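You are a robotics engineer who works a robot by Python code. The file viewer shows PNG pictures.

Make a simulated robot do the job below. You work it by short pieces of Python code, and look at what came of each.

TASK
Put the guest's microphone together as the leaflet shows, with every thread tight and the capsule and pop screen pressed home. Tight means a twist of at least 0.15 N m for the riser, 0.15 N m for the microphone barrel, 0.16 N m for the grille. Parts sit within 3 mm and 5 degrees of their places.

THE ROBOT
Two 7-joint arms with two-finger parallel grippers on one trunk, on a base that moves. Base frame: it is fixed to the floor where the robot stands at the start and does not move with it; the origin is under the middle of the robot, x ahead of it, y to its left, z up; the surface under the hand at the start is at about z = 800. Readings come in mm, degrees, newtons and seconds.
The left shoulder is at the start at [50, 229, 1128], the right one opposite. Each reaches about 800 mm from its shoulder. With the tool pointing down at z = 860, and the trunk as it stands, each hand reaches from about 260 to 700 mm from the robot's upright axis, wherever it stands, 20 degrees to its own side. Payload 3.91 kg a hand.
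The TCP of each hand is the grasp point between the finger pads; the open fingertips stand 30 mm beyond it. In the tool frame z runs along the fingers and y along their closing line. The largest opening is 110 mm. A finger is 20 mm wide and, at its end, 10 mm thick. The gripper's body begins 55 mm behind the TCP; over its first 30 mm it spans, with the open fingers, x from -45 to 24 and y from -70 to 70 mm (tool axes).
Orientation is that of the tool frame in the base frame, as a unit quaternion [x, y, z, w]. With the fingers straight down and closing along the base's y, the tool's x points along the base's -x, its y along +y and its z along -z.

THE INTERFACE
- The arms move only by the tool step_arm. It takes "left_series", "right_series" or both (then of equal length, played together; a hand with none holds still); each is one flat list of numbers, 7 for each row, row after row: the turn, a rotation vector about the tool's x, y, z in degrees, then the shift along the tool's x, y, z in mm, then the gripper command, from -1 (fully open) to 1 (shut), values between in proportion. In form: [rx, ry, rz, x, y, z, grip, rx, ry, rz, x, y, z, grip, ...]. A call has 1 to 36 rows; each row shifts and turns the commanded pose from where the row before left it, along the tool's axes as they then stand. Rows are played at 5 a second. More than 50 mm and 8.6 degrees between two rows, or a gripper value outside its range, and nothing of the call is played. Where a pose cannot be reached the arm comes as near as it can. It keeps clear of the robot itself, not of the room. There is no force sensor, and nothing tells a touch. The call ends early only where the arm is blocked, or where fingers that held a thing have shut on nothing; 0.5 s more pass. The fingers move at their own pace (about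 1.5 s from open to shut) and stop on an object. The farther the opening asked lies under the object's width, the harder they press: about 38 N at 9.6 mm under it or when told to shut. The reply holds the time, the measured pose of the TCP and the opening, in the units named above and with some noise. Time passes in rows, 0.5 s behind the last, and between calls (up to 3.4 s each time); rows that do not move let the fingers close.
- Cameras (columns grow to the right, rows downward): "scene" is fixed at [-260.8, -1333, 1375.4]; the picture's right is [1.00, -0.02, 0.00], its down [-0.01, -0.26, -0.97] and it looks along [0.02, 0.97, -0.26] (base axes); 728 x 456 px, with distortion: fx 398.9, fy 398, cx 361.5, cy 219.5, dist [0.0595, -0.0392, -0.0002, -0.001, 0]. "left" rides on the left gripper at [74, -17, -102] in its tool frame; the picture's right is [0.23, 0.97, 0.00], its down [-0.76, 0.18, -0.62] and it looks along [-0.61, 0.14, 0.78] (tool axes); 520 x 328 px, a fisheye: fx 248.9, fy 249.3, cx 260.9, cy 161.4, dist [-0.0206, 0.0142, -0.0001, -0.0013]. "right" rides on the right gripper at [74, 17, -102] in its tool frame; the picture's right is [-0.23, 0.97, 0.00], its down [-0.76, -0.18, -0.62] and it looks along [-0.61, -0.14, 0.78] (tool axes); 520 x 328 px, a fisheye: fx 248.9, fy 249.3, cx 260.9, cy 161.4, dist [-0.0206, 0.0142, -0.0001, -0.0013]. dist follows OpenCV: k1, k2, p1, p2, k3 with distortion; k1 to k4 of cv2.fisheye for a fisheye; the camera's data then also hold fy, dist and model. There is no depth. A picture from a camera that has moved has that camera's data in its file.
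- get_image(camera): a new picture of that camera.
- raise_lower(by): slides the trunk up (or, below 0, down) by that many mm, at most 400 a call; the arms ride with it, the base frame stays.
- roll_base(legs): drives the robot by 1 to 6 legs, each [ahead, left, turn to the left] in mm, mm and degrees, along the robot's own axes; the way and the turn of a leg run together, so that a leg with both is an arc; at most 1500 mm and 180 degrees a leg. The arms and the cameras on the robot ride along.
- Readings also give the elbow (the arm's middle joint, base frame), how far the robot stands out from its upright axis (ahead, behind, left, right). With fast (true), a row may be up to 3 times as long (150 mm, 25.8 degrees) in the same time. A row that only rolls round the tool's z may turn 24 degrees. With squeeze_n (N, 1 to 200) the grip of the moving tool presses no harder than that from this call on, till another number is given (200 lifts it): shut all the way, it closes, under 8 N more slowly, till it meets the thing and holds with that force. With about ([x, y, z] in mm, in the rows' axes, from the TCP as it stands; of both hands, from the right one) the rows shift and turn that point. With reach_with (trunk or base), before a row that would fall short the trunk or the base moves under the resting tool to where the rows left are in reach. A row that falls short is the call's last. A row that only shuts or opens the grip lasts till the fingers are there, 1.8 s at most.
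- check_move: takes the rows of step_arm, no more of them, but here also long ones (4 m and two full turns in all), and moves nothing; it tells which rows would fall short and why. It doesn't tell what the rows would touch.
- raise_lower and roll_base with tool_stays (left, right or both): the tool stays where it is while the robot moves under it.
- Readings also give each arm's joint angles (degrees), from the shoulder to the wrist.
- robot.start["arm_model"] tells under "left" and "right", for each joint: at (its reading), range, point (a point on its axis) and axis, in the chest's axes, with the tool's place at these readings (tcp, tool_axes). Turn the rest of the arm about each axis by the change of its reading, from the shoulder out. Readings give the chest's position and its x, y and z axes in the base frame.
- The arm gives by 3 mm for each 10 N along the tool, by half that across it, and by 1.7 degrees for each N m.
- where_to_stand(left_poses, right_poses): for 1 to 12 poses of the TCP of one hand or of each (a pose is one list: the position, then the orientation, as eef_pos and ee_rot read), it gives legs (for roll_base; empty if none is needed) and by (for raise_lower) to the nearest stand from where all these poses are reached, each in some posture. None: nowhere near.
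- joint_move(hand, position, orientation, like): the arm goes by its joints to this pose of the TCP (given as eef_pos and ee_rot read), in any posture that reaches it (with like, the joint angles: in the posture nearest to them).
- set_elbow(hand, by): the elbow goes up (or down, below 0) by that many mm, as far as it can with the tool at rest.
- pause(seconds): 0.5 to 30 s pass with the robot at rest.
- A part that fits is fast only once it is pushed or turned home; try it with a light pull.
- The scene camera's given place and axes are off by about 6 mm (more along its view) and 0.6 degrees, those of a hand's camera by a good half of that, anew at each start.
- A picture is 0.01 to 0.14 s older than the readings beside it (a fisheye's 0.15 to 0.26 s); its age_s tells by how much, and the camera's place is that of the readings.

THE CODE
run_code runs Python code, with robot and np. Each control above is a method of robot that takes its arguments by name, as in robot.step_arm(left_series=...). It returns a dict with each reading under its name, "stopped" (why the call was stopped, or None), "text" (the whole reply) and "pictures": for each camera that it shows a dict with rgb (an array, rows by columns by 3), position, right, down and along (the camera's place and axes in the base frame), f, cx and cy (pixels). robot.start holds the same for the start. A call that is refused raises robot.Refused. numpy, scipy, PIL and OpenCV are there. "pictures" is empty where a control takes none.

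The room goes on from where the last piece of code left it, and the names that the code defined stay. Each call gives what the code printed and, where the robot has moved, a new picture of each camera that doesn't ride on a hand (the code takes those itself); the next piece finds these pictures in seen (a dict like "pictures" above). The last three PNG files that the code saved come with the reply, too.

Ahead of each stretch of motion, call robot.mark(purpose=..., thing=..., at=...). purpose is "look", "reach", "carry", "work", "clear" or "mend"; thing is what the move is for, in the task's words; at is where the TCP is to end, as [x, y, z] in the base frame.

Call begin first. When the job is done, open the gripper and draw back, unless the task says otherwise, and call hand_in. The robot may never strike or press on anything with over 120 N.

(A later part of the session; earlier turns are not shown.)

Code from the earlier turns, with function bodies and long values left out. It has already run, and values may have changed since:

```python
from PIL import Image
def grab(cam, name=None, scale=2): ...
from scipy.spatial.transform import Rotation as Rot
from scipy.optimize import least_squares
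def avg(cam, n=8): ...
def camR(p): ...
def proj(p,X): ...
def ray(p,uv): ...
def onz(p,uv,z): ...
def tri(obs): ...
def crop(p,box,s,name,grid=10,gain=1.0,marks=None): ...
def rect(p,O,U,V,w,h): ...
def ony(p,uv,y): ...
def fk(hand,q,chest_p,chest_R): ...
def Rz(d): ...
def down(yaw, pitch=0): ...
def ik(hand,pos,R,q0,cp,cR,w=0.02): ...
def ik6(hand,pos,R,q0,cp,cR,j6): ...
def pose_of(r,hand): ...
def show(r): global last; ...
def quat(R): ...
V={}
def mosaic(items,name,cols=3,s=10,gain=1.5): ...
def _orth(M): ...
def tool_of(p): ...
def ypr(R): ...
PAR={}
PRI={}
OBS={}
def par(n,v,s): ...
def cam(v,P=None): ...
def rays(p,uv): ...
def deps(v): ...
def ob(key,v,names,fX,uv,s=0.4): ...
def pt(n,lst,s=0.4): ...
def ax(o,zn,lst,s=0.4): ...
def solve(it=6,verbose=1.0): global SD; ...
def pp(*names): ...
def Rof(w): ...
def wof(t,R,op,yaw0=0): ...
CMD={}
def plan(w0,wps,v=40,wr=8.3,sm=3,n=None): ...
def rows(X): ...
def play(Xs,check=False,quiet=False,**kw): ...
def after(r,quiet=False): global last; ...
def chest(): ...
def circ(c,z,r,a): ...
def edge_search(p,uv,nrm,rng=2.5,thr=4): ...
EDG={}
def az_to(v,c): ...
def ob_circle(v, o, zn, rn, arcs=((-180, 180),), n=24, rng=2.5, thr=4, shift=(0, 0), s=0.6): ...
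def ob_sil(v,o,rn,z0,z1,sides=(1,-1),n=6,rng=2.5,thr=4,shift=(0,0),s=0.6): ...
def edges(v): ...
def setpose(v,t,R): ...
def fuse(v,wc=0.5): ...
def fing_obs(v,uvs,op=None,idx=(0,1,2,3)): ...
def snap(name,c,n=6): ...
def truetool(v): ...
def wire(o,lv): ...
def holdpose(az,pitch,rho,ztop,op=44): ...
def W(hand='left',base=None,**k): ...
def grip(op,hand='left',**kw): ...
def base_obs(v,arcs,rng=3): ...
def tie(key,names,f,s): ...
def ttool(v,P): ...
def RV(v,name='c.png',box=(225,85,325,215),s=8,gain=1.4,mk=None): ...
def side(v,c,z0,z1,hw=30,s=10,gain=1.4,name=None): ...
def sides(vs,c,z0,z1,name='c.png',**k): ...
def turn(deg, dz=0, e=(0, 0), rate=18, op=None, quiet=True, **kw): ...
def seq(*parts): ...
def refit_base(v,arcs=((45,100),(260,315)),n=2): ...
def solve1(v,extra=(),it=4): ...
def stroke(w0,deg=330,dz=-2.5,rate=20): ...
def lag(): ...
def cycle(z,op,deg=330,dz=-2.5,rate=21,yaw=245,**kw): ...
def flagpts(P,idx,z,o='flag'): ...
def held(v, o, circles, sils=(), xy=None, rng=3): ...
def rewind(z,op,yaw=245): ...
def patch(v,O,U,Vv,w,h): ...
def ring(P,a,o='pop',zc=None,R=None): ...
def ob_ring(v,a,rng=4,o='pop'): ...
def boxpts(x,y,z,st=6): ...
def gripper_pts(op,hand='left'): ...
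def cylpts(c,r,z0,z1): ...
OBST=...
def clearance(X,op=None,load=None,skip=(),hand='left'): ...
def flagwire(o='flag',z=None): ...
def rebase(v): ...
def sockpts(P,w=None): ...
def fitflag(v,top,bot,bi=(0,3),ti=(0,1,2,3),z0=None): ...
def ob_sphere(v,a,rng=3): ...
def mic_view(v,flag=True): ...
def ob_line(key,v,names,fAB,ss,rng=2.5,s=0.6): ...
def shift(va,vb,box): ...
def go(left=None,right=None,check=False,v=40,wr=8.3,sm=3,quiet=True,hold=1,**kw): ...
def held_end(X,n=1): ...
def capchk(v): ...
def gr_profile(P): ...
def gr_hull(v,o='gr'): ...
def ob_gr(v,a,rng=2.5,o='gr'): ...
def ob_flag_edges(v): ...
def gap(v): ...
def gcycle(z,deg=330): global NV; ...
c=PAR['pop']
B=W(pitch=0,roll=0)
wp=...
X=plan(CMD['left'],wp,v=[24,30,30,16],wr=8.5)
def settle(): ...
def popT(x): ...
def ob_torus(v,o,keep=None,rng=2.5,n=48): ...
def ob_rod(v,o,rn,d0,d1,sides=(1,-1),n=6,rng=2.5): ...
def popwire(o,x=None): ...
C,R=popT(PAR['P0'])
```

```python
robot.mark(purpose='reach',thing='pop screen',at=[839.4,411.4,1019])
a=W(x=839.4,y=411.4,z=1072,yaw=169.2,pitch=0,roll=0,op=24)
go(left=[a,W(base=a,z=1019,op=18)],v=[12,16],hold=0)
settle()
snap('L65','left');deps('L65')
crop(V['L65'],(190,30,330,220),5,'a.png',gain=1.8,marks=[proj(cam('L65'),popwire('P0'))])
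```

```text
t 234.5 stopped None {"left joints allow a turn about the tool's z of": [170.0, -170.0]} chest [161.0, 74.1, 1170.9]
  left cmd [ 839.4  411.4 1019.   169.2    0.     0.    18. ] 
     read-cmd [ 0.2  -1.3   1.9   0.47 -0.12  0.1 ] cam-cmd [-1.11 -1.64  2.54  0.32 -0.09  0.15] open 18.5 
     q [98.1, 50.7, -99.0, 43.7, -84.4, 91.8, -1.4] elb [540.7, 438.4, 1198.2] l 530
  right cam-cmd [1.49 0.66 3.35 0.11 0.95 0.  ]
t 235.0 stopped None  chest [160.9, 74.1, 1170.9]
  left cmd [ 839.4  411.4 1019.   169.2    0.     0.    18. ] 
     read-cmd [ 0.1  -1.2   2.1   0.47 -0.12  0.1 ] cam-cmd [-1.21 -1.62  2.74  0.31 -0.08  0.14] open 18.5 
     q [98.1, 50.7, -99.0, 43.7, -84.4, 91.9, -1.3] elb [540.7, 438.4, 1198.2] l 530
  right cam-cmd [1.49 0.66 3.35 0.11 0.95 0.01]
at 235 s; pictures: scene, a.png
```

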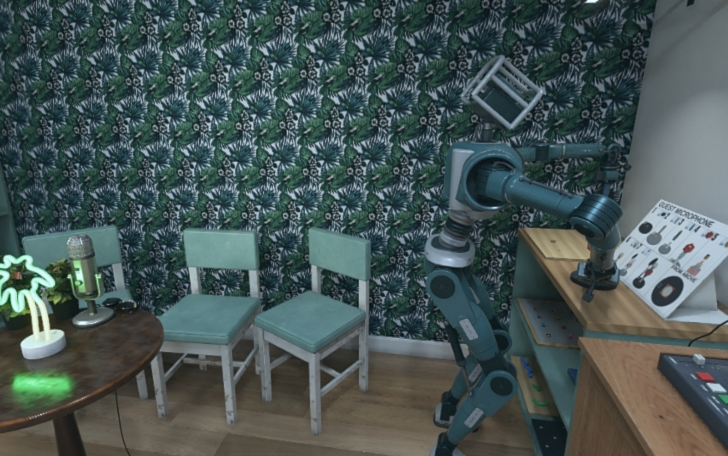

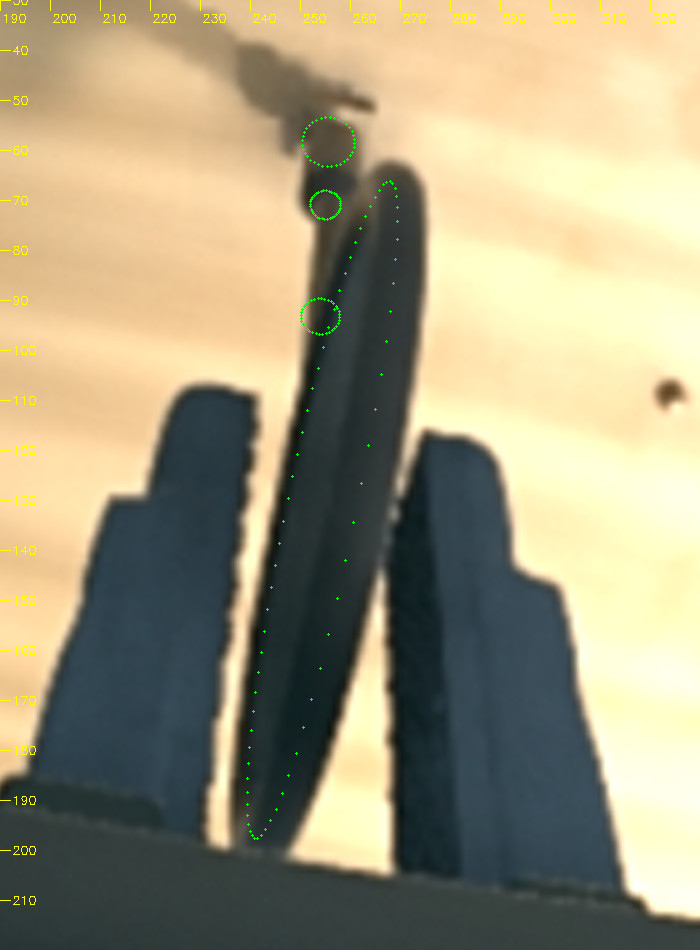

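```python
for it in range(3):
    ob_torus('L65','P0',lambda u,a:u[1]<195 and not(u[0]<264 and u[1]<108) and not(u[0]>262 and 120<u[1]<148),3,72); solve1('L65')
solve(1,9)
t,R=truetool('L65'); C,Rp=popT(PAR['P0']); print('C in tool',R.T@(C-t),'world',C-t,ypr(R),PAR['P0'])
rebase('L65'); d=C+Rp[:,2]*20-t
assert np.abs(d[:2]).max()<2.5
a=W(dx=d[0],dy=d[1],yaw=180+PAR['P0'][3])
play({'left':np.array([CMD['left'],a,a,W(base=a,op=0)])},quiet=True,squeeze_n=38)
snap('L66','left')
assert 1<last['left_opening']<8
robot.mark(purpose='carry',thing='pop screen',at=[*PAR['sock'][:2],1052])
rebase('L65') if False else None
S=PAR['sock']; ysock=180+PAR['sock_yaw'][0]; print(S,ysock)
B=W(yaw=ysock)
load=np.vstack([cylpts([0,0],7,60,210)]+[np.stack([R_*np.sin(np.radians(np.arange(0,360,5.))),np.zeros(72),22+R_*np.cos(np.radians(np.arange(0,360,5.)))],1) for R_ in (43,25)])
wp=[W(dz=28),W(x=800,y=395,z=1068),W(base=B,x=610,y=170,z=1070),W(base=B,x=S[0]+8,y=S[1]+40,z=1068),W(base=B,x=S[0],y=S[1],z=1066),W(base=B,x=S[0],y=S[1],z=1054)]
X=plan(CMD['left'],wp,v=[8,24,34,28,14,7]); clearance(X,op=6,load=load,skip=('pop',)); play({'left':X},check=True)
crop(V['L66'],(190,30,330,220),5,'a.png',gain=1.8)
```

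```text
C in tool [-0.17 -0.95 21.55] world [  0.04   0.92 -21.55] [169.63   0.12   0.1 ] [839.37 411.4  999.28 -10.71   0.12   0.21]
rebase [-0.07 -0.92  1.83  0.43 -0.12  0.1 ]
t 236.2 stopped None {"left joints allow a turn about the tool's z of": [170.0, -170.0]} chest [160.9, 74.1, 1170.9]
  left cmd [ 839.4   411.32 1020.83  169.29   -0.12    0.1     0.  ] 
     read-cmd [ 1.1   0.68 -0.63  0.04 -0.    0.  ] cam-cmd [ 1.21 -0.29  0.9  -0.23 -0.04  0.  ] open 5.4 
     q [98.1, 50.5, -98.9, 43.0, -84.4, 91.8, -2.2] elb [542.4, 436.4, 1197.5] l 528
  right cam-cmd [1.49 0.65 3.36 0.11 0.96 0.01]
[570.54   5.53 833.81] 168.13108243835597
26 rows {'leaflet': (999, 0), 'mic': (18.9, 26), 'wall': (103.8, 0)}
{'left': 26} every row is in reach
at 236 s; pictures: scene, a.png
```

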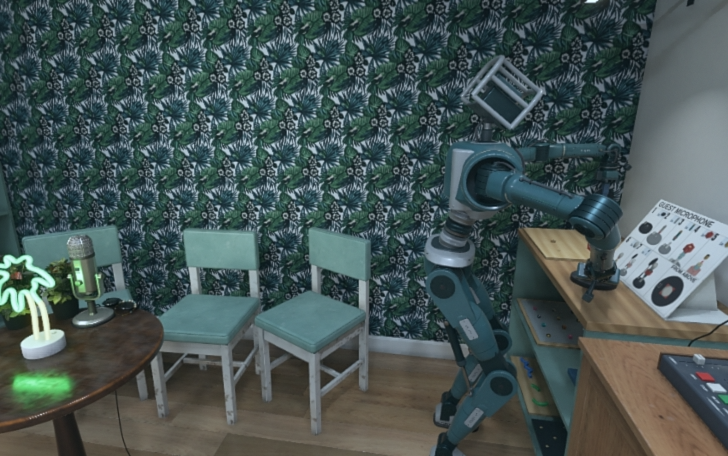

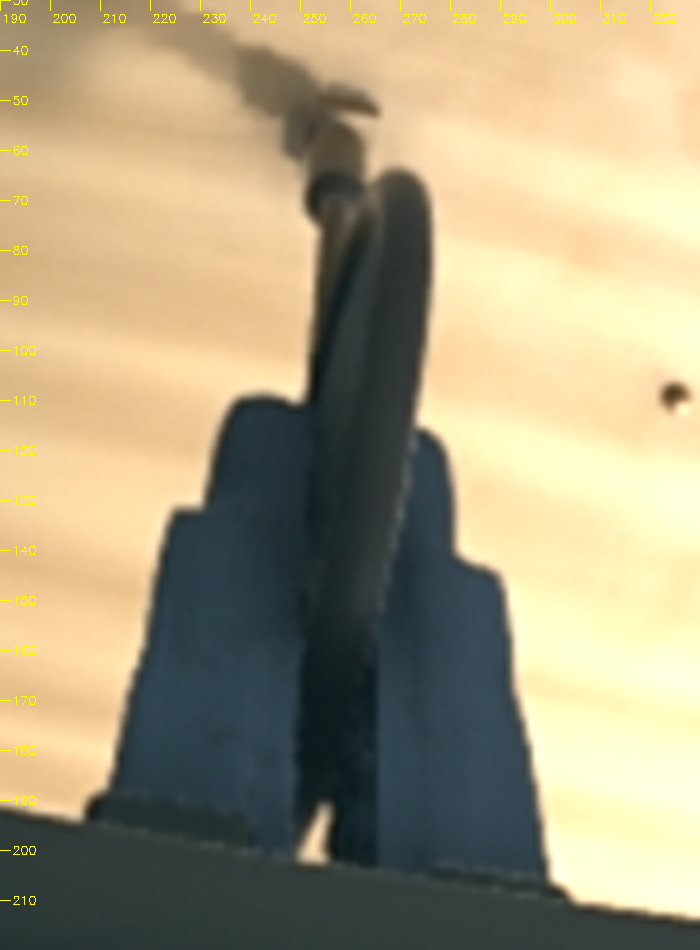

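```python
wp[-1][2]=1058
X=plan(CMD['left'],wp,v=[8,24,34,28,14,7]); play({'left':X},quiet=True); settle()
snap('L67','left');snap('R67','right',10);deps('L67');deps('R67')
crop(V['L67'],(215,20,345,150),8,'a.png',gain=1.6,marks=[proj(cam('L67'),sockpts(PAR))])
side('R67',S,815,900,hw=35,s=11,gain=1.6,name='c.png')
crop(V['L67'],(0,0,520,230),3,'b.png',grid=20,gain=1.3)
```

```text
t 241.5 stopped None {"left joints allow a turn about the tool's z of": [250.0, -90.0]} chest [161.0, 74.1, 1171.2]
  left cmd [ 570.54    5.53 1058.    168.13   -0.12    0.1     0.  ] 
     read-cmd [-1.94  0.27 -0.4   0.16 -0.02  0.12] cam-cmd [-1.49 -0.68  0.97  0.09 -0.13  0.21] open 5.4 
     q [106.3, 24.8, -95.2, 103.7, -75.4, 87.9, 82.8] elb [572.8, 308.7, 1252.7] l 408
  right cam-cmd [1.59 0.66 3.36 0.11 0.96 0.01]
t 242.0 stopped None  chest [161.0, 74.1, 1171.2]
  left cmd [ 570.54    5.53 1058.    168.13   -0.12    0.1     0.  ] 
     read-cmd [-1.94  0.47 -0.3   0.16 -0.02  0.12] cam-cmd [-1.43 -0.39  1.1   0.09 -0.11  0.21] open 5.4 
     q [106.3, 24.8, -95.2, 103.8, -75.3, 87.9, 82.8] elb [573.2, 308.6, 1252.2] l 408
  right cam-cmd [1.59 0.66 3.36 0.11 0.96 0.01]
at 242 s; pictures: scene, a.png, c.png, b.png
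```

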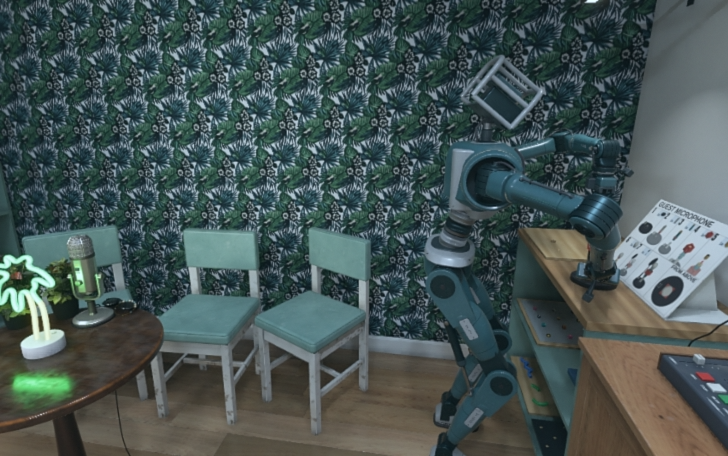

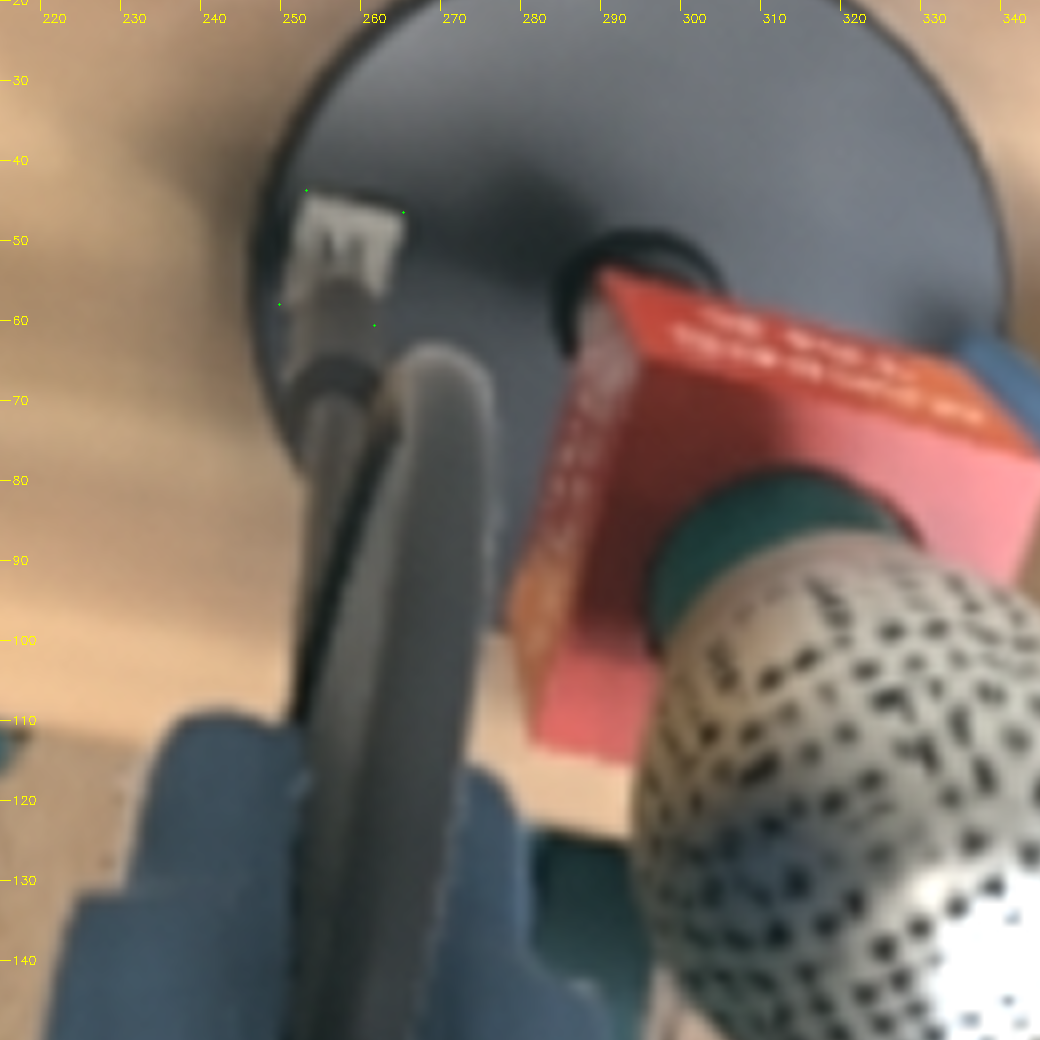

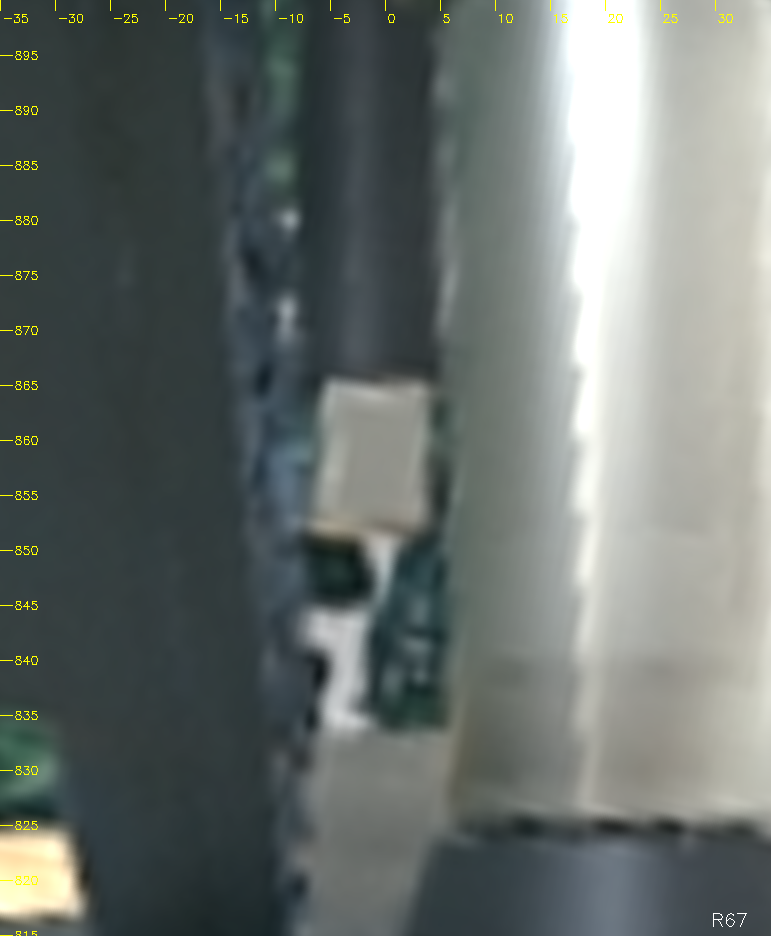

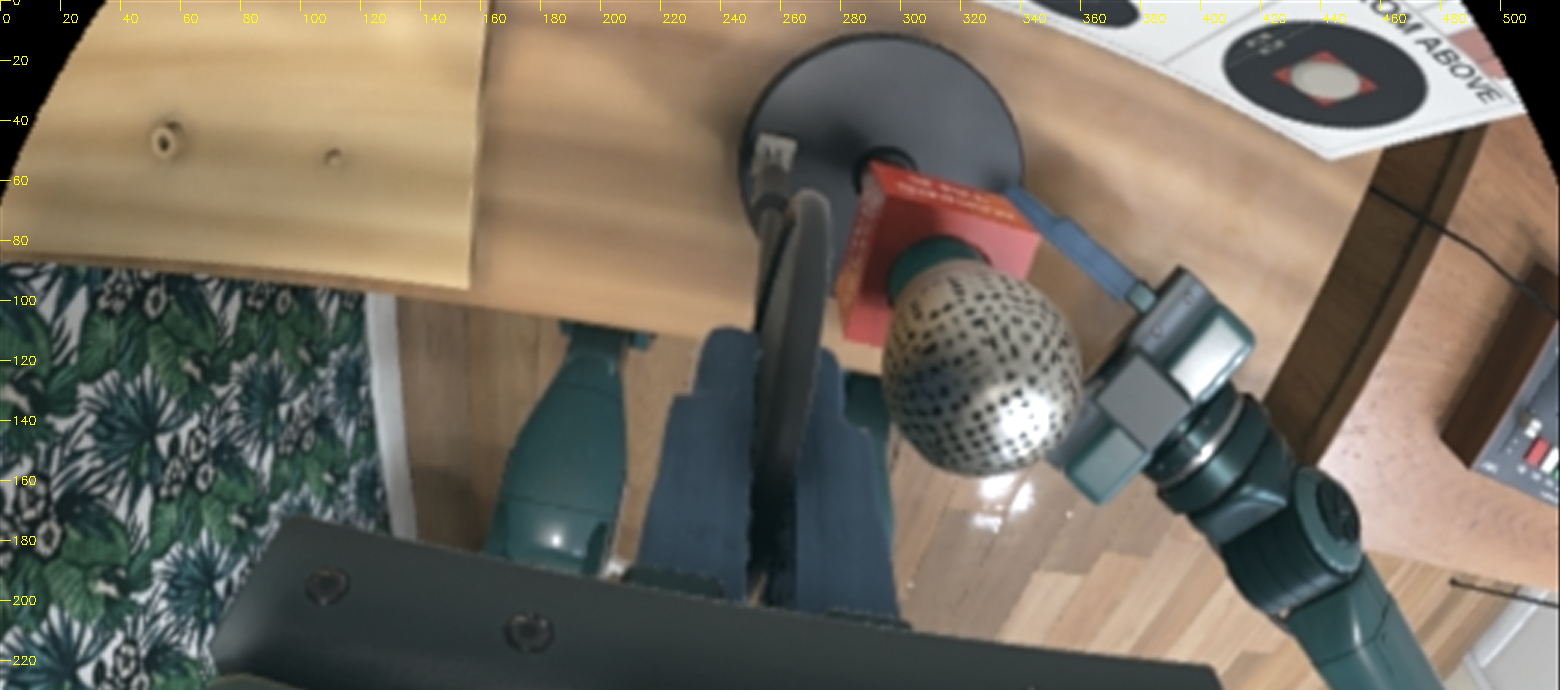

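```python
def right_view(v):
    deps(v)
    for it in range(3):
        ob_circle(v,'base','desk_z','base_r',[(-60,60)],48,rng=3); ob_sil(v,'base','riser_r',830,882,n=12,rng=2)
        ob_circle(v,'base','base_z1','base_r',[(85,115),(245,275)],48,rng=2.5); solve1(v)
def left_view(v):
    deps(v)
    for it in range(3):
        base_obs(v,[(25,100),(285,345)]); N=['mf','mf_yaw','mf_z','flag_h']
        ob_line('mf01',v,N,lambda P:flagpts(P,(0,1),P['mf_z'][0],'mf'),np.linspace(.04,.25,4))
        ob_line('mf03',v,N,lambda P:flagpts(P,(0,3),P['mf_z'][0],'mf'),np.linspace(.08,.92,7))
        ob_line('mf03b',v,N,lambda P:flagpts(P,(0,3),P['mf_z'][0]-39.7,'mf'),np.linspace(.08,.92,9))
        ob_line('sock_e',v,['sock','sock_yaw','sock_w'],lambda P:sockpts(P)[[1,2]],np.linspace(.15,.85,5),1.5)
        ob_line('sock_f',v,['sock','sock_yaw','sock_w'],lambda P:sockpts(P)[[2,3]],np.linspace(.12,.5,4),1.5)
        ob_line('sock_g',v,['sock','sock_yaw','sock_w'],lambda P:sockpts(P)[[1,0]],np.linspace(.12,.5,4),1.5)
        solve1(v)
def fit_pop(o,vl,vr,blade=None):
    t,R=truetool(vl); par(o,np.r_[t+R@[0,0,21.5],ypr(R)[0]-180,0,0],np.array([2,2,1,1,1,1.]))
    if blade is not None: ob(o+':blade',vr,[o,'blade_d'],lambda P:popT(P[o])[0]-P['blade_d'][:,None]*popT(P[o])[1][:,2],blade,0.3)
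    for it in range(3):
        ob_torus(vl,o,lambda u,a:u[1]<113 and u[0]>266,2.5,96); ob_rod(vl,o,'slv_r',128,160,rng=1.5); ob_rod(vl,o,'pop_r',95,112,rng=1.5,n=4)
        fs=[f for (d,f,s) in OBS.values() if o in d]
        def F(x):
            PAR[o]=x.copy(); return np.concatenate([f(PAR) for f in fs]+[(x-PRI[o][0])/PRI[o][1]])
        F(least_squares(F,PAR[o].copy(),loss='cauchy',f_scale=2).x)
    C,Rp=popT(PAR[o]); foot=C-Rp[:,2]*PAR['blade_d'][1]; d=Rz(PAR['sock_yaw'][0]).T@(foot-PAR['sock'])
    print(o,PAR[o],'foot',foot,'in slot axes',d); return foot
par('blade_d',[171.5,185.5],2)
right_view('R67');left_view('L67')
def unside(v,c,xz):
    p=cam(v); d=np.r_[c[:2]-p['position'][:2],0]; d/=np.linalg.norm(d); u=np.array([d[1],-d[0],0]); return proj(p,np.array([np.r_[c[:2],z]+x*u for x,z in xz]))
f0=fit_pop('P1','L67','R67')
crop(V['R67'],(275,115,315,175),16,'c.png',gain=1.6,grid=5,marks=[proj(cam('R67'),np.vstack([sockpts(PAR),PAR['sock'],f0]))])
crop(V['L67'],(235,35,285,100),14,'a.png',gain=1.8,marks=edges('L67'))
side('R67',S,815,900,hw=35,s=11,gain=1.6,name='b.png'); print(PAR['v_R67'],truetool('L67')[0]-CMD['left'][:3])
```

```text
P1 [ 568.52    5.28 1036.61  -11.01   -0.96    0.11] foot [571.63   5.03 851.14] in slot axes [ 1.16 -0.26 17.33]
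[-0.04 -0.39  1.08 -0.04  0.01 -0.01] [-2.   -0.22 -0.05]
at 242 s; pictures: c.png, a.png, b.png
```

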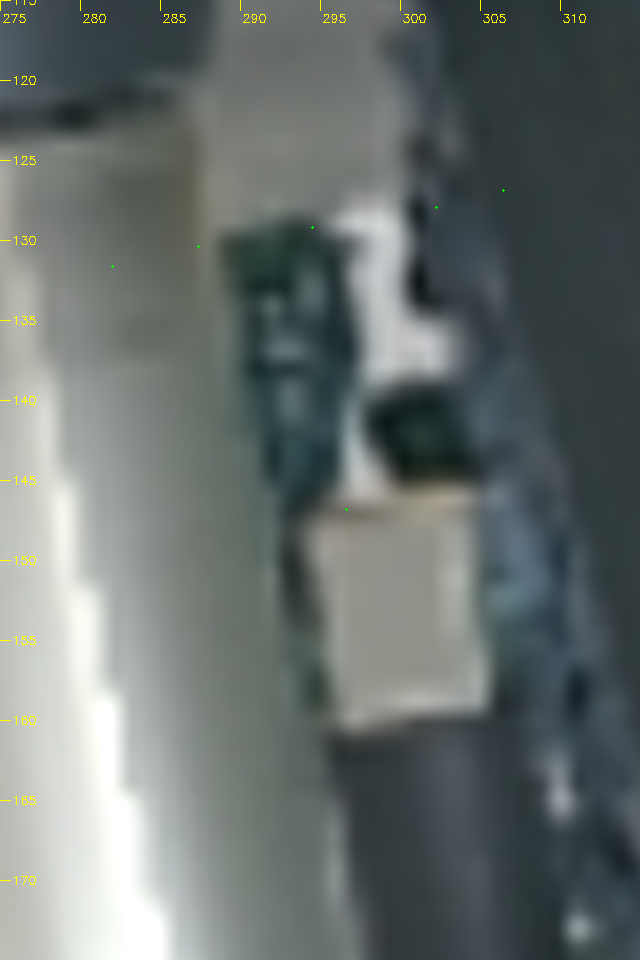

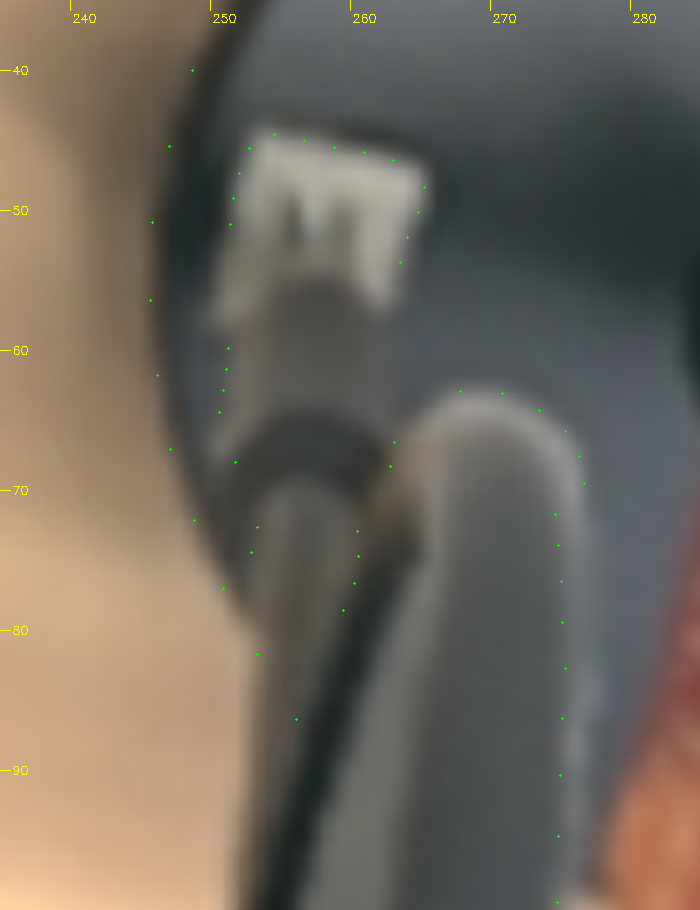

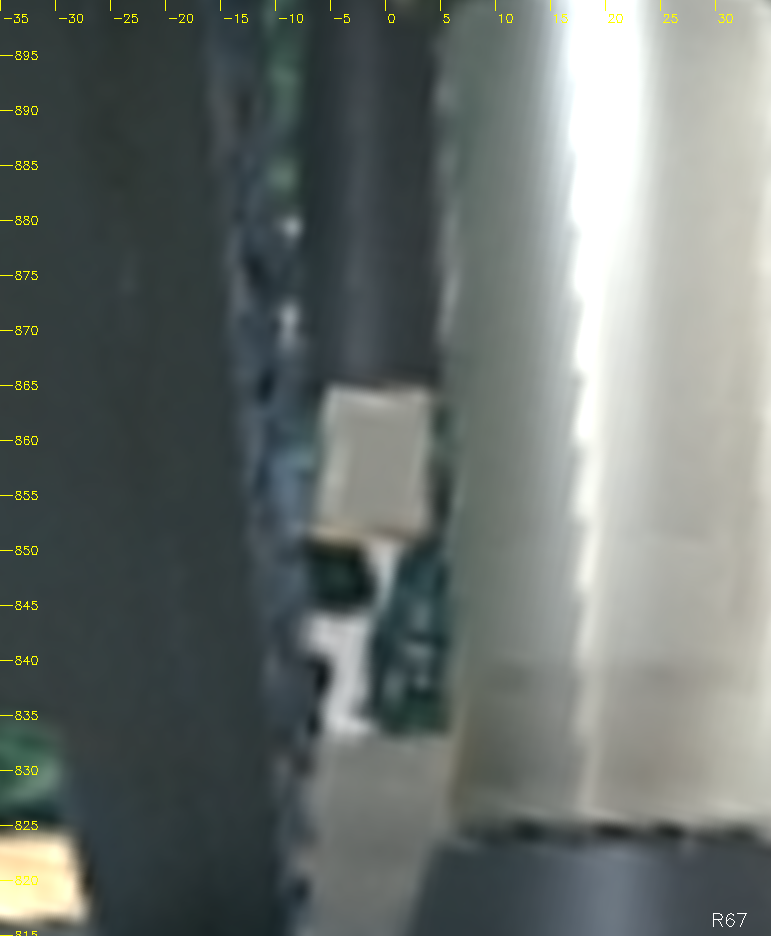

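```python
f0=fit_pop('P1','L67','R67',[(300.4,160.2),(299.2,146.3)])
rebase('L67'); d=PAR['sock']-f0; print(d,CMD['left'])
assert np.abs(d[:2]).max()<3
go(left=[W(dx=d[0],dy=d[1],dz=d[2]+3)],v=5,sm=2,hold=0); settle()
snap('L68','left');snap('R68','right',10)
right_view('R68');left_view('L68')
crop(V['R68'],(275,115,315,175),14,'c.png',gain=1.6,grid=5,marks=[proj(cam('R68'),np.array([PAR['sock']+[0,0,z] for z in range(0,40,2)]))])
crop(V['L68'],(235,35,285,100),14,'a.png',gain=1.8,marks=[proj(cam('L68'),wire(PAR['sock'],[(851,6.45),(898,6.45),(902,3),(940,3)]))])
sides(['R67','R68'],S,815,900,hw=25,s=10,gain=1.6,name='b.png')
```

```text
P1 [ 568.51    5.53 1036.43  -11.66   -0.2    -0.09] foot [569.1    5.1  850.93] in slot axes [-1.33 -0.72 17.12]
rebase [-2.   -0.22 -0.05  0.13 -0.07  0.16]
[  1.45   0.43 -17.12] [ 568.54    5.31 1057.95  168.26   -0.19    0.26    0.  ]
t 243.1 stopped None {"left joints allow a turn about the tool's z of": [250.0, -90.0]} chest [161.0, 74.1, 1171.2]
  left cmd [ 569.99    5.74 1043.83  168.26   -0.19    0.26    0.  ] 
     read-cmd [ 0.81  0.66  1.47  0.03  0.06 -0.05] cam-cmd [ 0.8   1.73  2.01 -0.02 -0.08  0.07] open 5.4 
     q [105.1, 24.8, -96.1, 103.9, -76.8, 86.7, 82.7] elb [576.6, 306.6, 1245.7] l 407
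  right cam-cmd [1.48 0.66 3.36 0.11 0.96 0.01]
t 243.6 stopped None  chest [161.0, 74.1, 1171.2]
  left cmd [ 569.99    5.74 1043.83  168.26   -0.19    0.26    0.  ] 
     read-cmd [ 0.81  0.66  1.57  0.03  0.06 -0.05] cam-cmd [ 0.8   1.71  2.12 -0.02 -0.08  0.08] open 5.4 
     q [105.1, 24.8, -96.1, 103.9, -76.8, 86.8, 82.7] elb [576.6, 306.6, 1245.7] l 407
  right cam-cmd [1.49 0.66 3.35 0.11 0.95 0.  ]
at 244 s; pictures: scene, c.png, a.png, b.png
```

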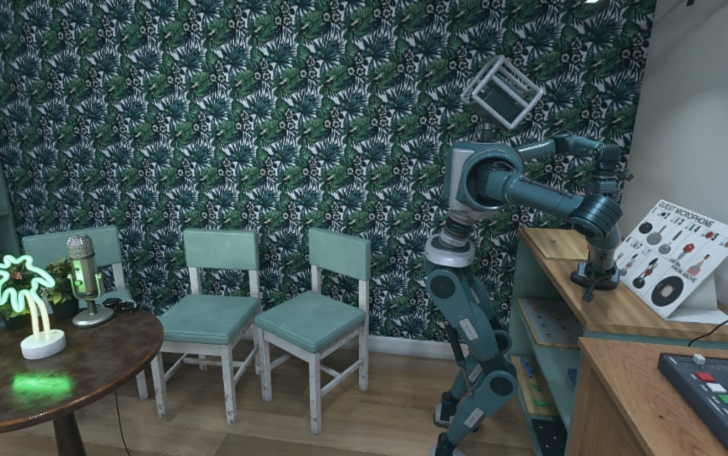

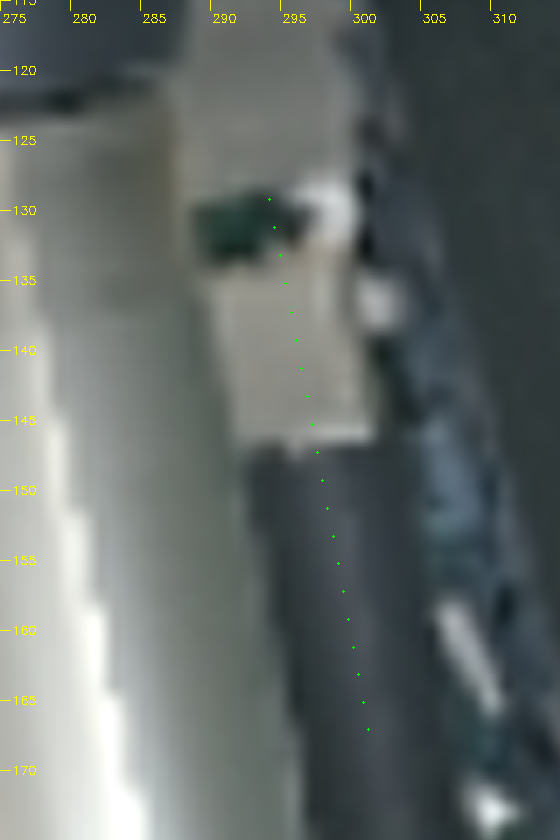

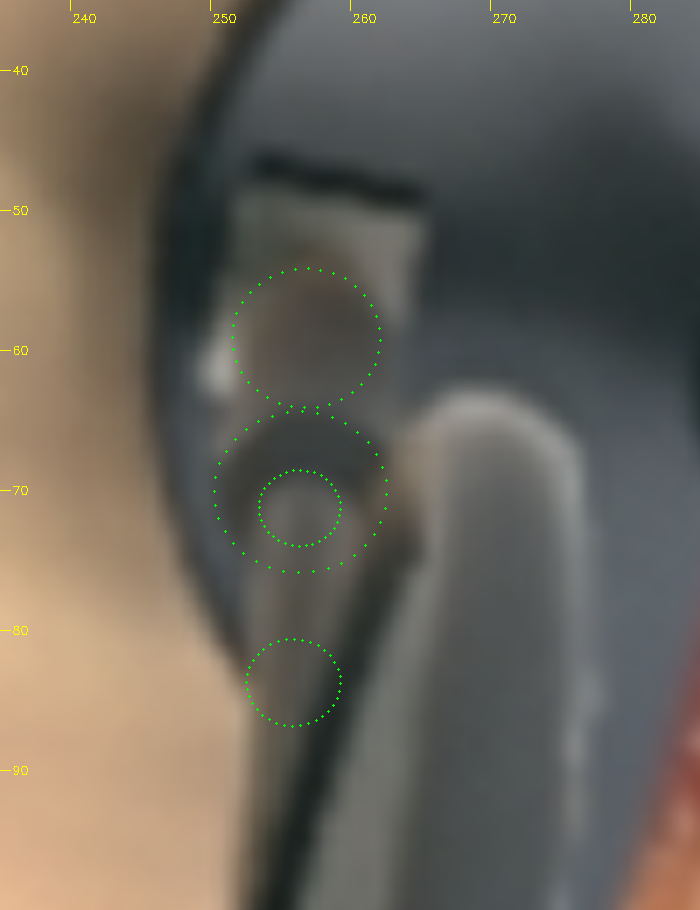

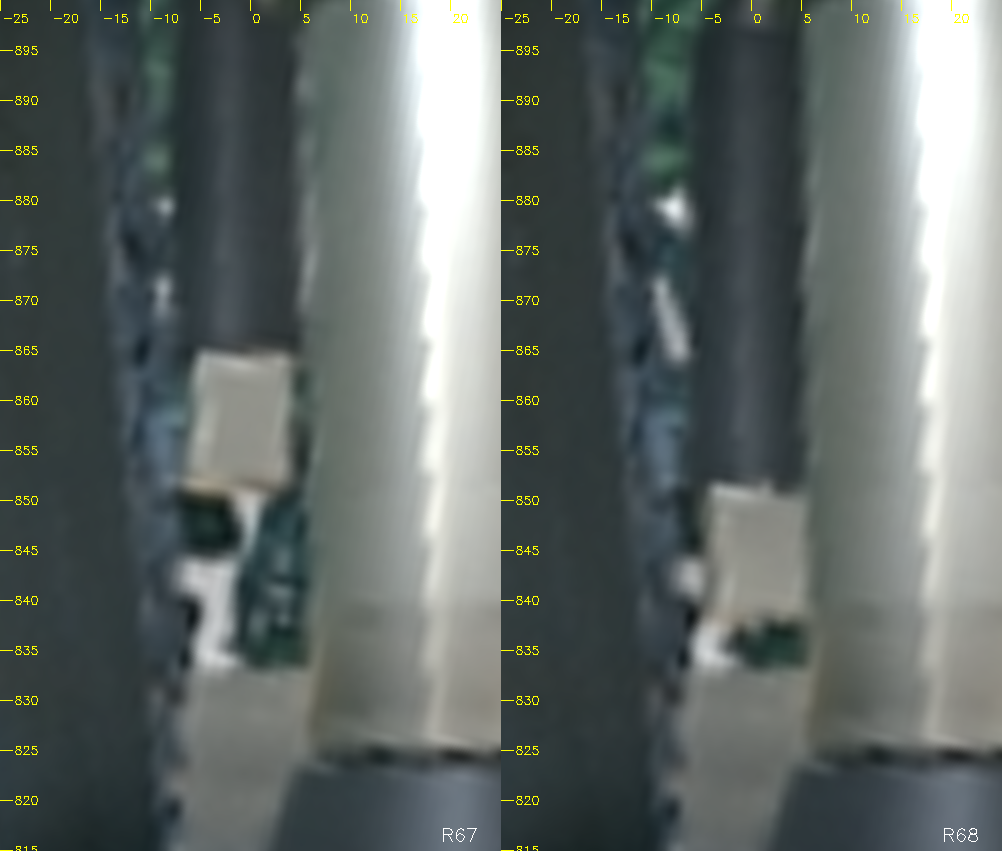

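```python
rebase('L68')
robot.mark(purpose='work',thing='pop screen',at=[*PAR['sock'][:2],1026])
z68=CMD['left'][2]
go(left=[W(dx=-0.2,dy=0.4,dz=-2.5),W(dx=-0.2,dy=0.4,dz=-10)],v=2,sm=2,hold=0)
snap('L69','left');snap('R69','right',10); deps('R69'); PAR['v_R69']=PAR['v_R68'].copy(); right_view('R69')
sides(['R68','R69'],S,815,880,hw=25,s=10,gain=1.6,name='b.png')
```

```text
rebase [ 0.52 -0.29  1.64 -0.   -0.05  0.04]
t 245.3 stopped None {"left joints allow a turn about the tool's z of": [250.0, -90.0]} chest [161.0, 74.1, 1170.9]
  left cmd [ 570.31    5.85 1035.47  168.25   -0.24    0.3     0.  ] 
     read-cmd [ 0.19  0.95 -1.17  0.04 -0.01 -0.09] cam-cmd [-0.32  0.29 -0.62 -0.   -0.04  0.04] open 5.4 
     q [105.2, 24.7, -98.1, 104.5, -77.2, 84.8, 82.9] elb [576.6, 306.6, 1245.7] l 407
  right cam-cmd [1.48 0.66 3.36 0.11 0.96 0.01]
at 245 s; pictures: scene, b.png
```

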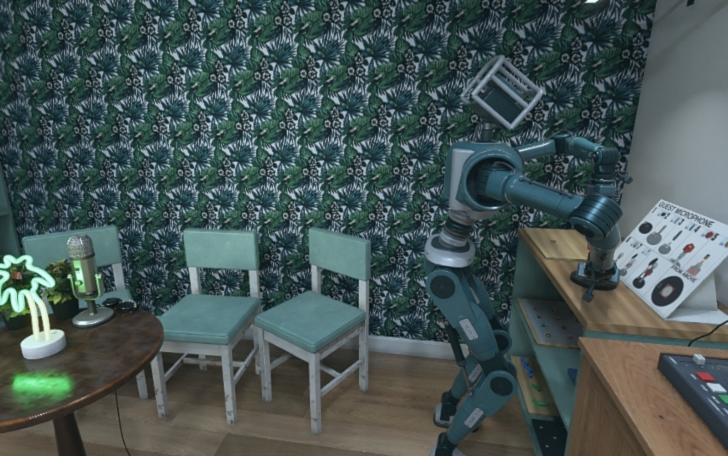

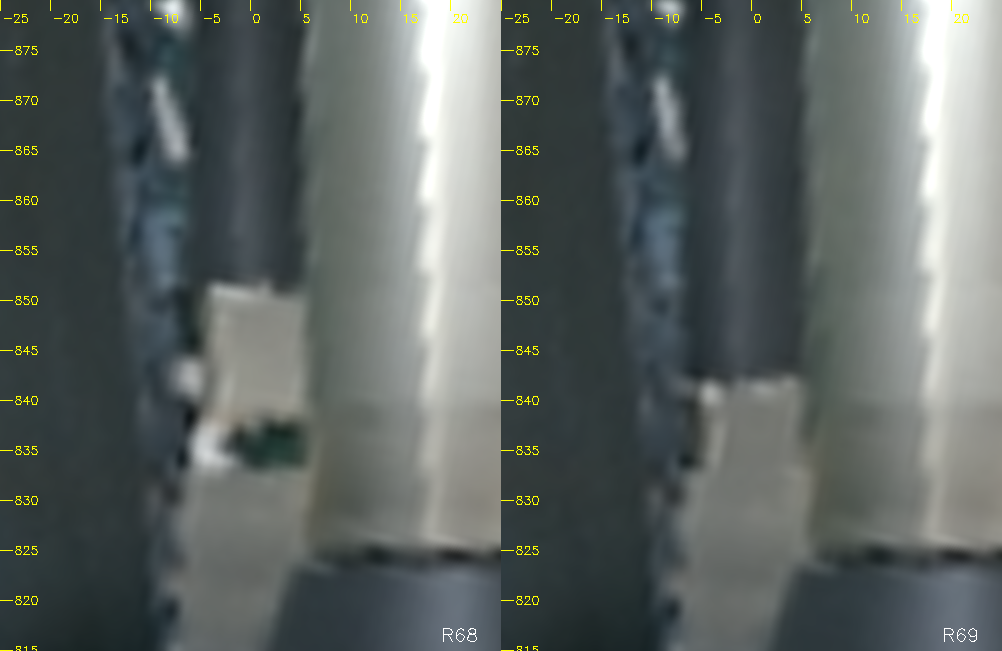

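```python
go(left=[W(z=1020)],v=2.3,sm=2,hold=0); settle()
snap('L70','left');snap('R70','right',10); right_view('R70')
sides(['R69','R70'],S,815,880,hw=25,s=10,gain=1.6,name='b.png')
print('in grip',shift('L68','L70',(262,60,280,100)))
```

```text
t 247.0 stopped None {"left joints allow a turn about the tool's z of": [250.0, -90.0]} chest [159.8, 73.4, 1171.2]
  left cmd [ 570.31    5.85 1020.    168.25   -0.24    0.3     0.  ] 
     read-cmd [ 0.29 -1.25  7.2   0.04  0.12 -0.2 ] cam-cmd [ 0.58 -0.8   8.24 -0.06 -0.01 -0.1 ] open 5.4 
     q [104.3, 24.6, -98.5, 104.3, -78.0, 84.2, 82.8] elb [575.5, 304.8, 1240.3] l 405
  right cam-cmd [ 0.34 -0.23  5.01  0.06  0.93 -0.11]
t 247.5 stopped None  chest [159.8, 73.4, 1171.0]
  left cmd [ 570.31    5.85 1020.    168.25   -0.24    0.3     0.  ] 
     read-cmd [ 0.29 -1.25  7.2   0.04  0.12 -0.2 ] cam-cmd [ 0.59 -0.8   8.23 -0.06 -0.02 -0.09] open 5.4 
     q [104.3, 24.6, -98.5, 104.3, -78.0, 84.3, 82.8] elb [575.5, 304.8, 1240.3] l 405
  right cam-cmd [ 0.3  -0.1   5.05  0.08  0.94 -0.11]
in grip [-0.1   0.31]
at 248 s; pictures: scene, b.png
```

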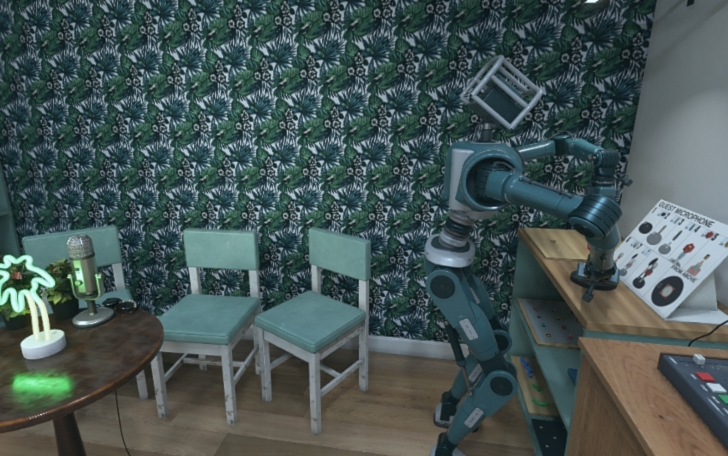

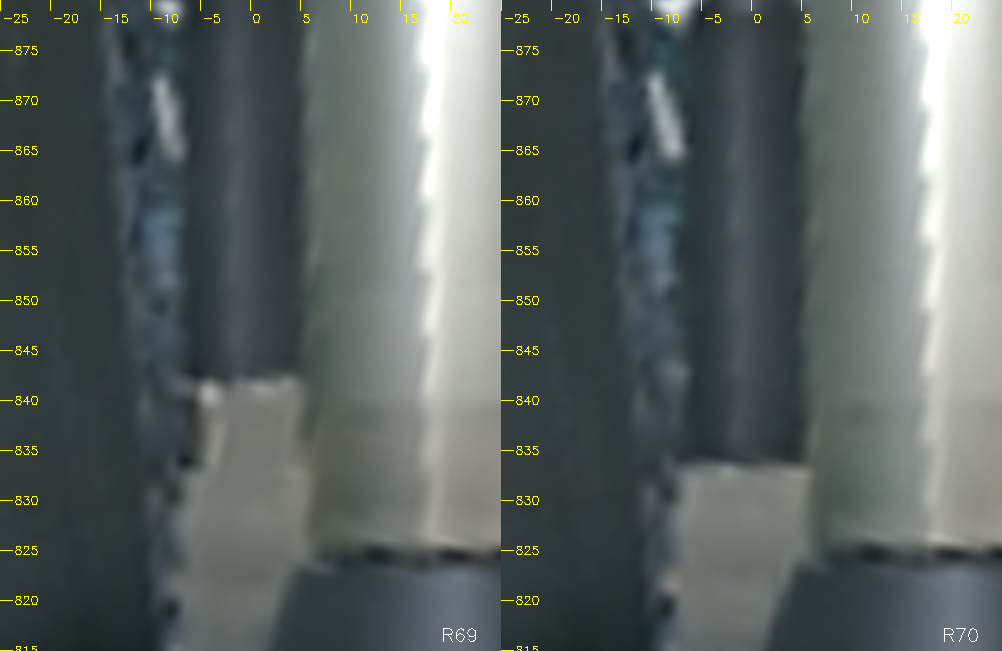

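```python
go(left=[W(z=1025)],v=3,sm=2,hold=0)
X=seq(np.array([CMD['left'],W(dz=0.4),W(dz=0.8),W(dz=1.0),W(dz=1.2)]),plan(W(dz=1.2),[W(dz=8.5)],v=1.6,sm=2))
play({'left':X},quiet=True,squeeze_n=2.5); settle()
snap('L71','left');snap('R71','right',10); right_view('R71')
sides(['R70','R71'],S,815,880,hw=25,s=10,gain=1.6,name='b.png')
print('in grip',shift('L70','L71',(262,58,280,75)),'sleeve',shift('R70','R71',(290,124,299,136)))
Image.fromarray(np.hstack([crop(V[v],(215,30,345,160),5,None,gain=1.5) for v in ('L70','L71')])).save('a.png')
```

```text
t 248.2 stopped None {"left joints allow a turn about the tool's z of": [250.0, -90.0]} chest [162.0, 73.7, 1172.0]
  left cmd [ 570.31    5.85 1025.    168.25   -0.24    0.3     0.  ] 
     read-cmd [ 0.19 -1.35  2.2   0.04  0.12 -0.2 ] cam-cmd [ 0.46 -0.94  3.28 -0.06 -0.05 -0.13] open 5.4 
     q [104.4, 24.6, -98.5, 104.4, -78.0, 84.3, 83.0] elb [575.5, 304.8, 1240.3] l 405
  right cam-cmd [ 0.63  0.04  4.96  0.1   0.95 -0.08]
t 250.5 stopped None {"left joints allow a turn about the tool's z of": [250.0, -90.0]} chest [163.0, 73.3, 1171.5]
  left cmd [ 570.31    5.85 1033.5   168.25   -0.24    0.3     0.  ] 
     read-cmd [ 1.09  0.15 -4.6  -0.19  0.12 -0.2 ] cam-cmd [ 0.38 -0.75 -3.7  -0.32  0.07 -0.25] open 6.2 
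     q [104.7, 24.6, -98.3, 104.5, -77.7, 84.6, 82.9] elb [577.1, 308.1, 1243.8] l 408
  right cam-cmd [ 1.19  0.78  4.93  0.15  0.94 -0.12]
t 251.0 stopped None  chest [163.0, 73.3, 1171.5]
  left cmd [ 570.31    5.85 1033.5   168.25   -0.24    0.3     0.  ] 
     read-cmd [ 1.09  0.15 -4.4  -0.31  0.12 -0.2 ] cam-cmd [ 0.38 -0.78 -3.4  -0.38  0.07 -0.24] open 6.2 
     q [104.7, 24.6, -98.3, 104.5, -77.7, 84.6, 82.8] elb [577.1, 308.1, 1243.8] l 408
  right cam-cmd [ 1.19  0.78  4.93  0.15  0.94 -0.12]
in grip [-0.   -1.54] sleeve [0.65 0.15]
at 251 s; pictures: scene, b.png, a.png
```

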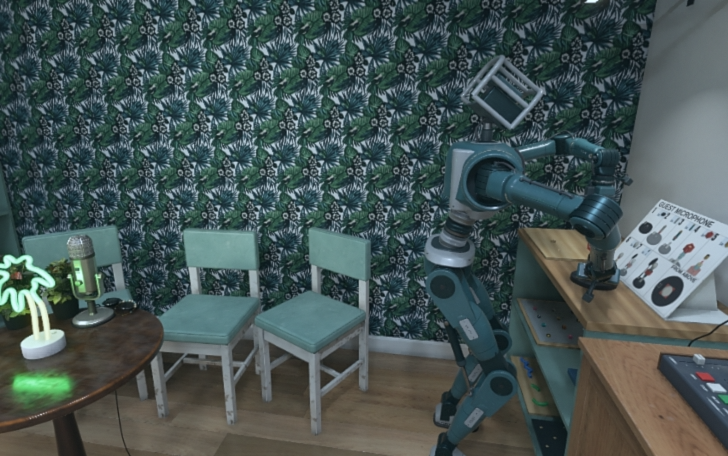

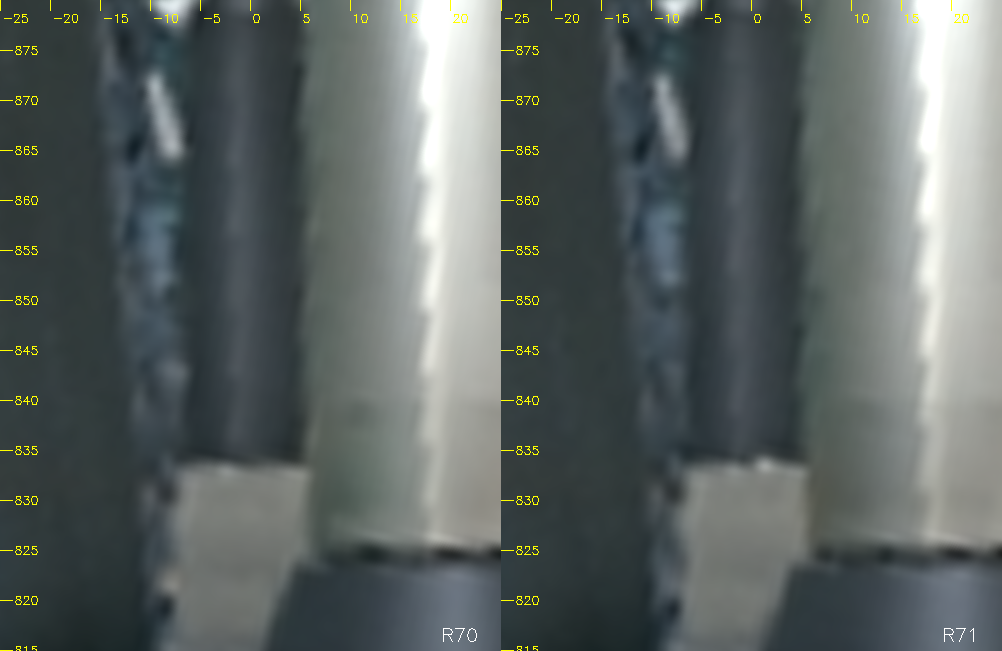

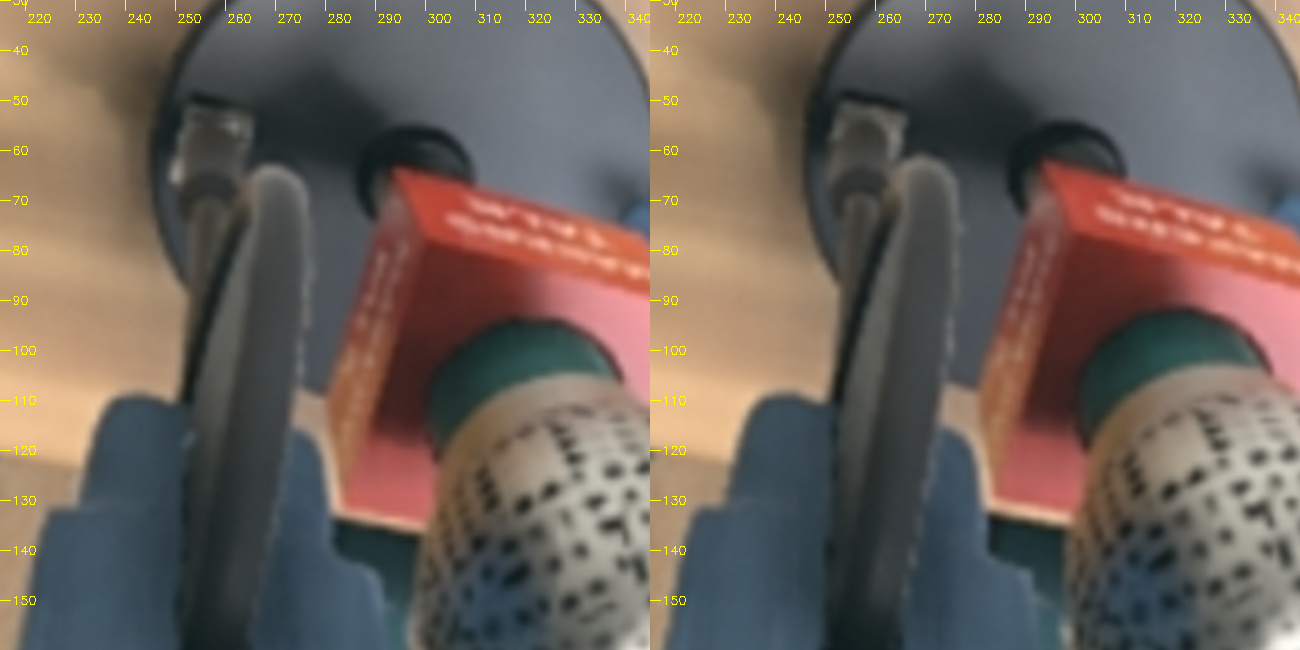

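```python
robot.mark(purpose='clear',thing='pop screen',at=[570.5,5.5,1110])
grip(18,squeeze_n=200)
snap('L72','left'); snap('R72','right',10)
OBST['pop']=np.vstack([popwire('P1',np.r_[PAR['sock'][:2],1005.5,-11.8,0,0])])
wl=[W(z=1105,op=18),W(x=555,y=50,z=1122,op=40),W(x=510,y=170,z=1122,op=110)]
wr_=[W('right',dz=22),W('right',x=500,y=-152,z=890,pitch=64,op=70),W('right',x=468,y=-215,z=935,pitch=75,op=110)]
XL=plan(CMD['left'],wl,v=[16,26,32]); XR=plan(CMD['right'],wr_,v=[7,16,24],n=len(XL)-1)
clearance(XL); clearance(XR,hand='right'); print(robot.check_move(left_series=rows(XL),right_series=rows(XR))['text'])
print('right lowest',[round((gripper_pts(w[6],'right')@Rof(w).T+w[:3])[:,2].min()) for w in XR])
```

```text
t 251.9 stopped None {"left joints allow a turn about the tool's z of": [250.0, -90.0]} chest [160.7, 73.4, 1170.4]
  left cmd [ 570.31    5.85 1033.5   168.25   -0.24    0.3    18.  ] 
     read-cmd [ 0.49  0.95 -0.9  -0.31  0.12 -0.2 ] cam-cmd [-0.32  1.08 -0.07 -0.19  0.01 -0.2 ] open 18.0 
     q [104.9, 24.8, -98.1, 104.5, -77.5, 84.9, 82.7] elb [573.6, 305.8, 1244.5] l 406
  right cam-cmd [ 1.09  1.09  4.99  0.16  0.91 -0.13]
13 rows {'leaflet': (999, 0), 'pop': (8.7, 0), 'mic': (9.5, 0), 'wall': (387.1, 13)}
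13 rows {'leaflet': (999, 0), 'pop': (999, 0), 'mic': (34.2, 0), 'wall': (695.6, 0)}
every row is in reach
right lowest [811, 813, 817, 824, 830, 835, 839, 843, 847, 851, 855, 860, 863, 865]
at 252 s; pictures: scene
```

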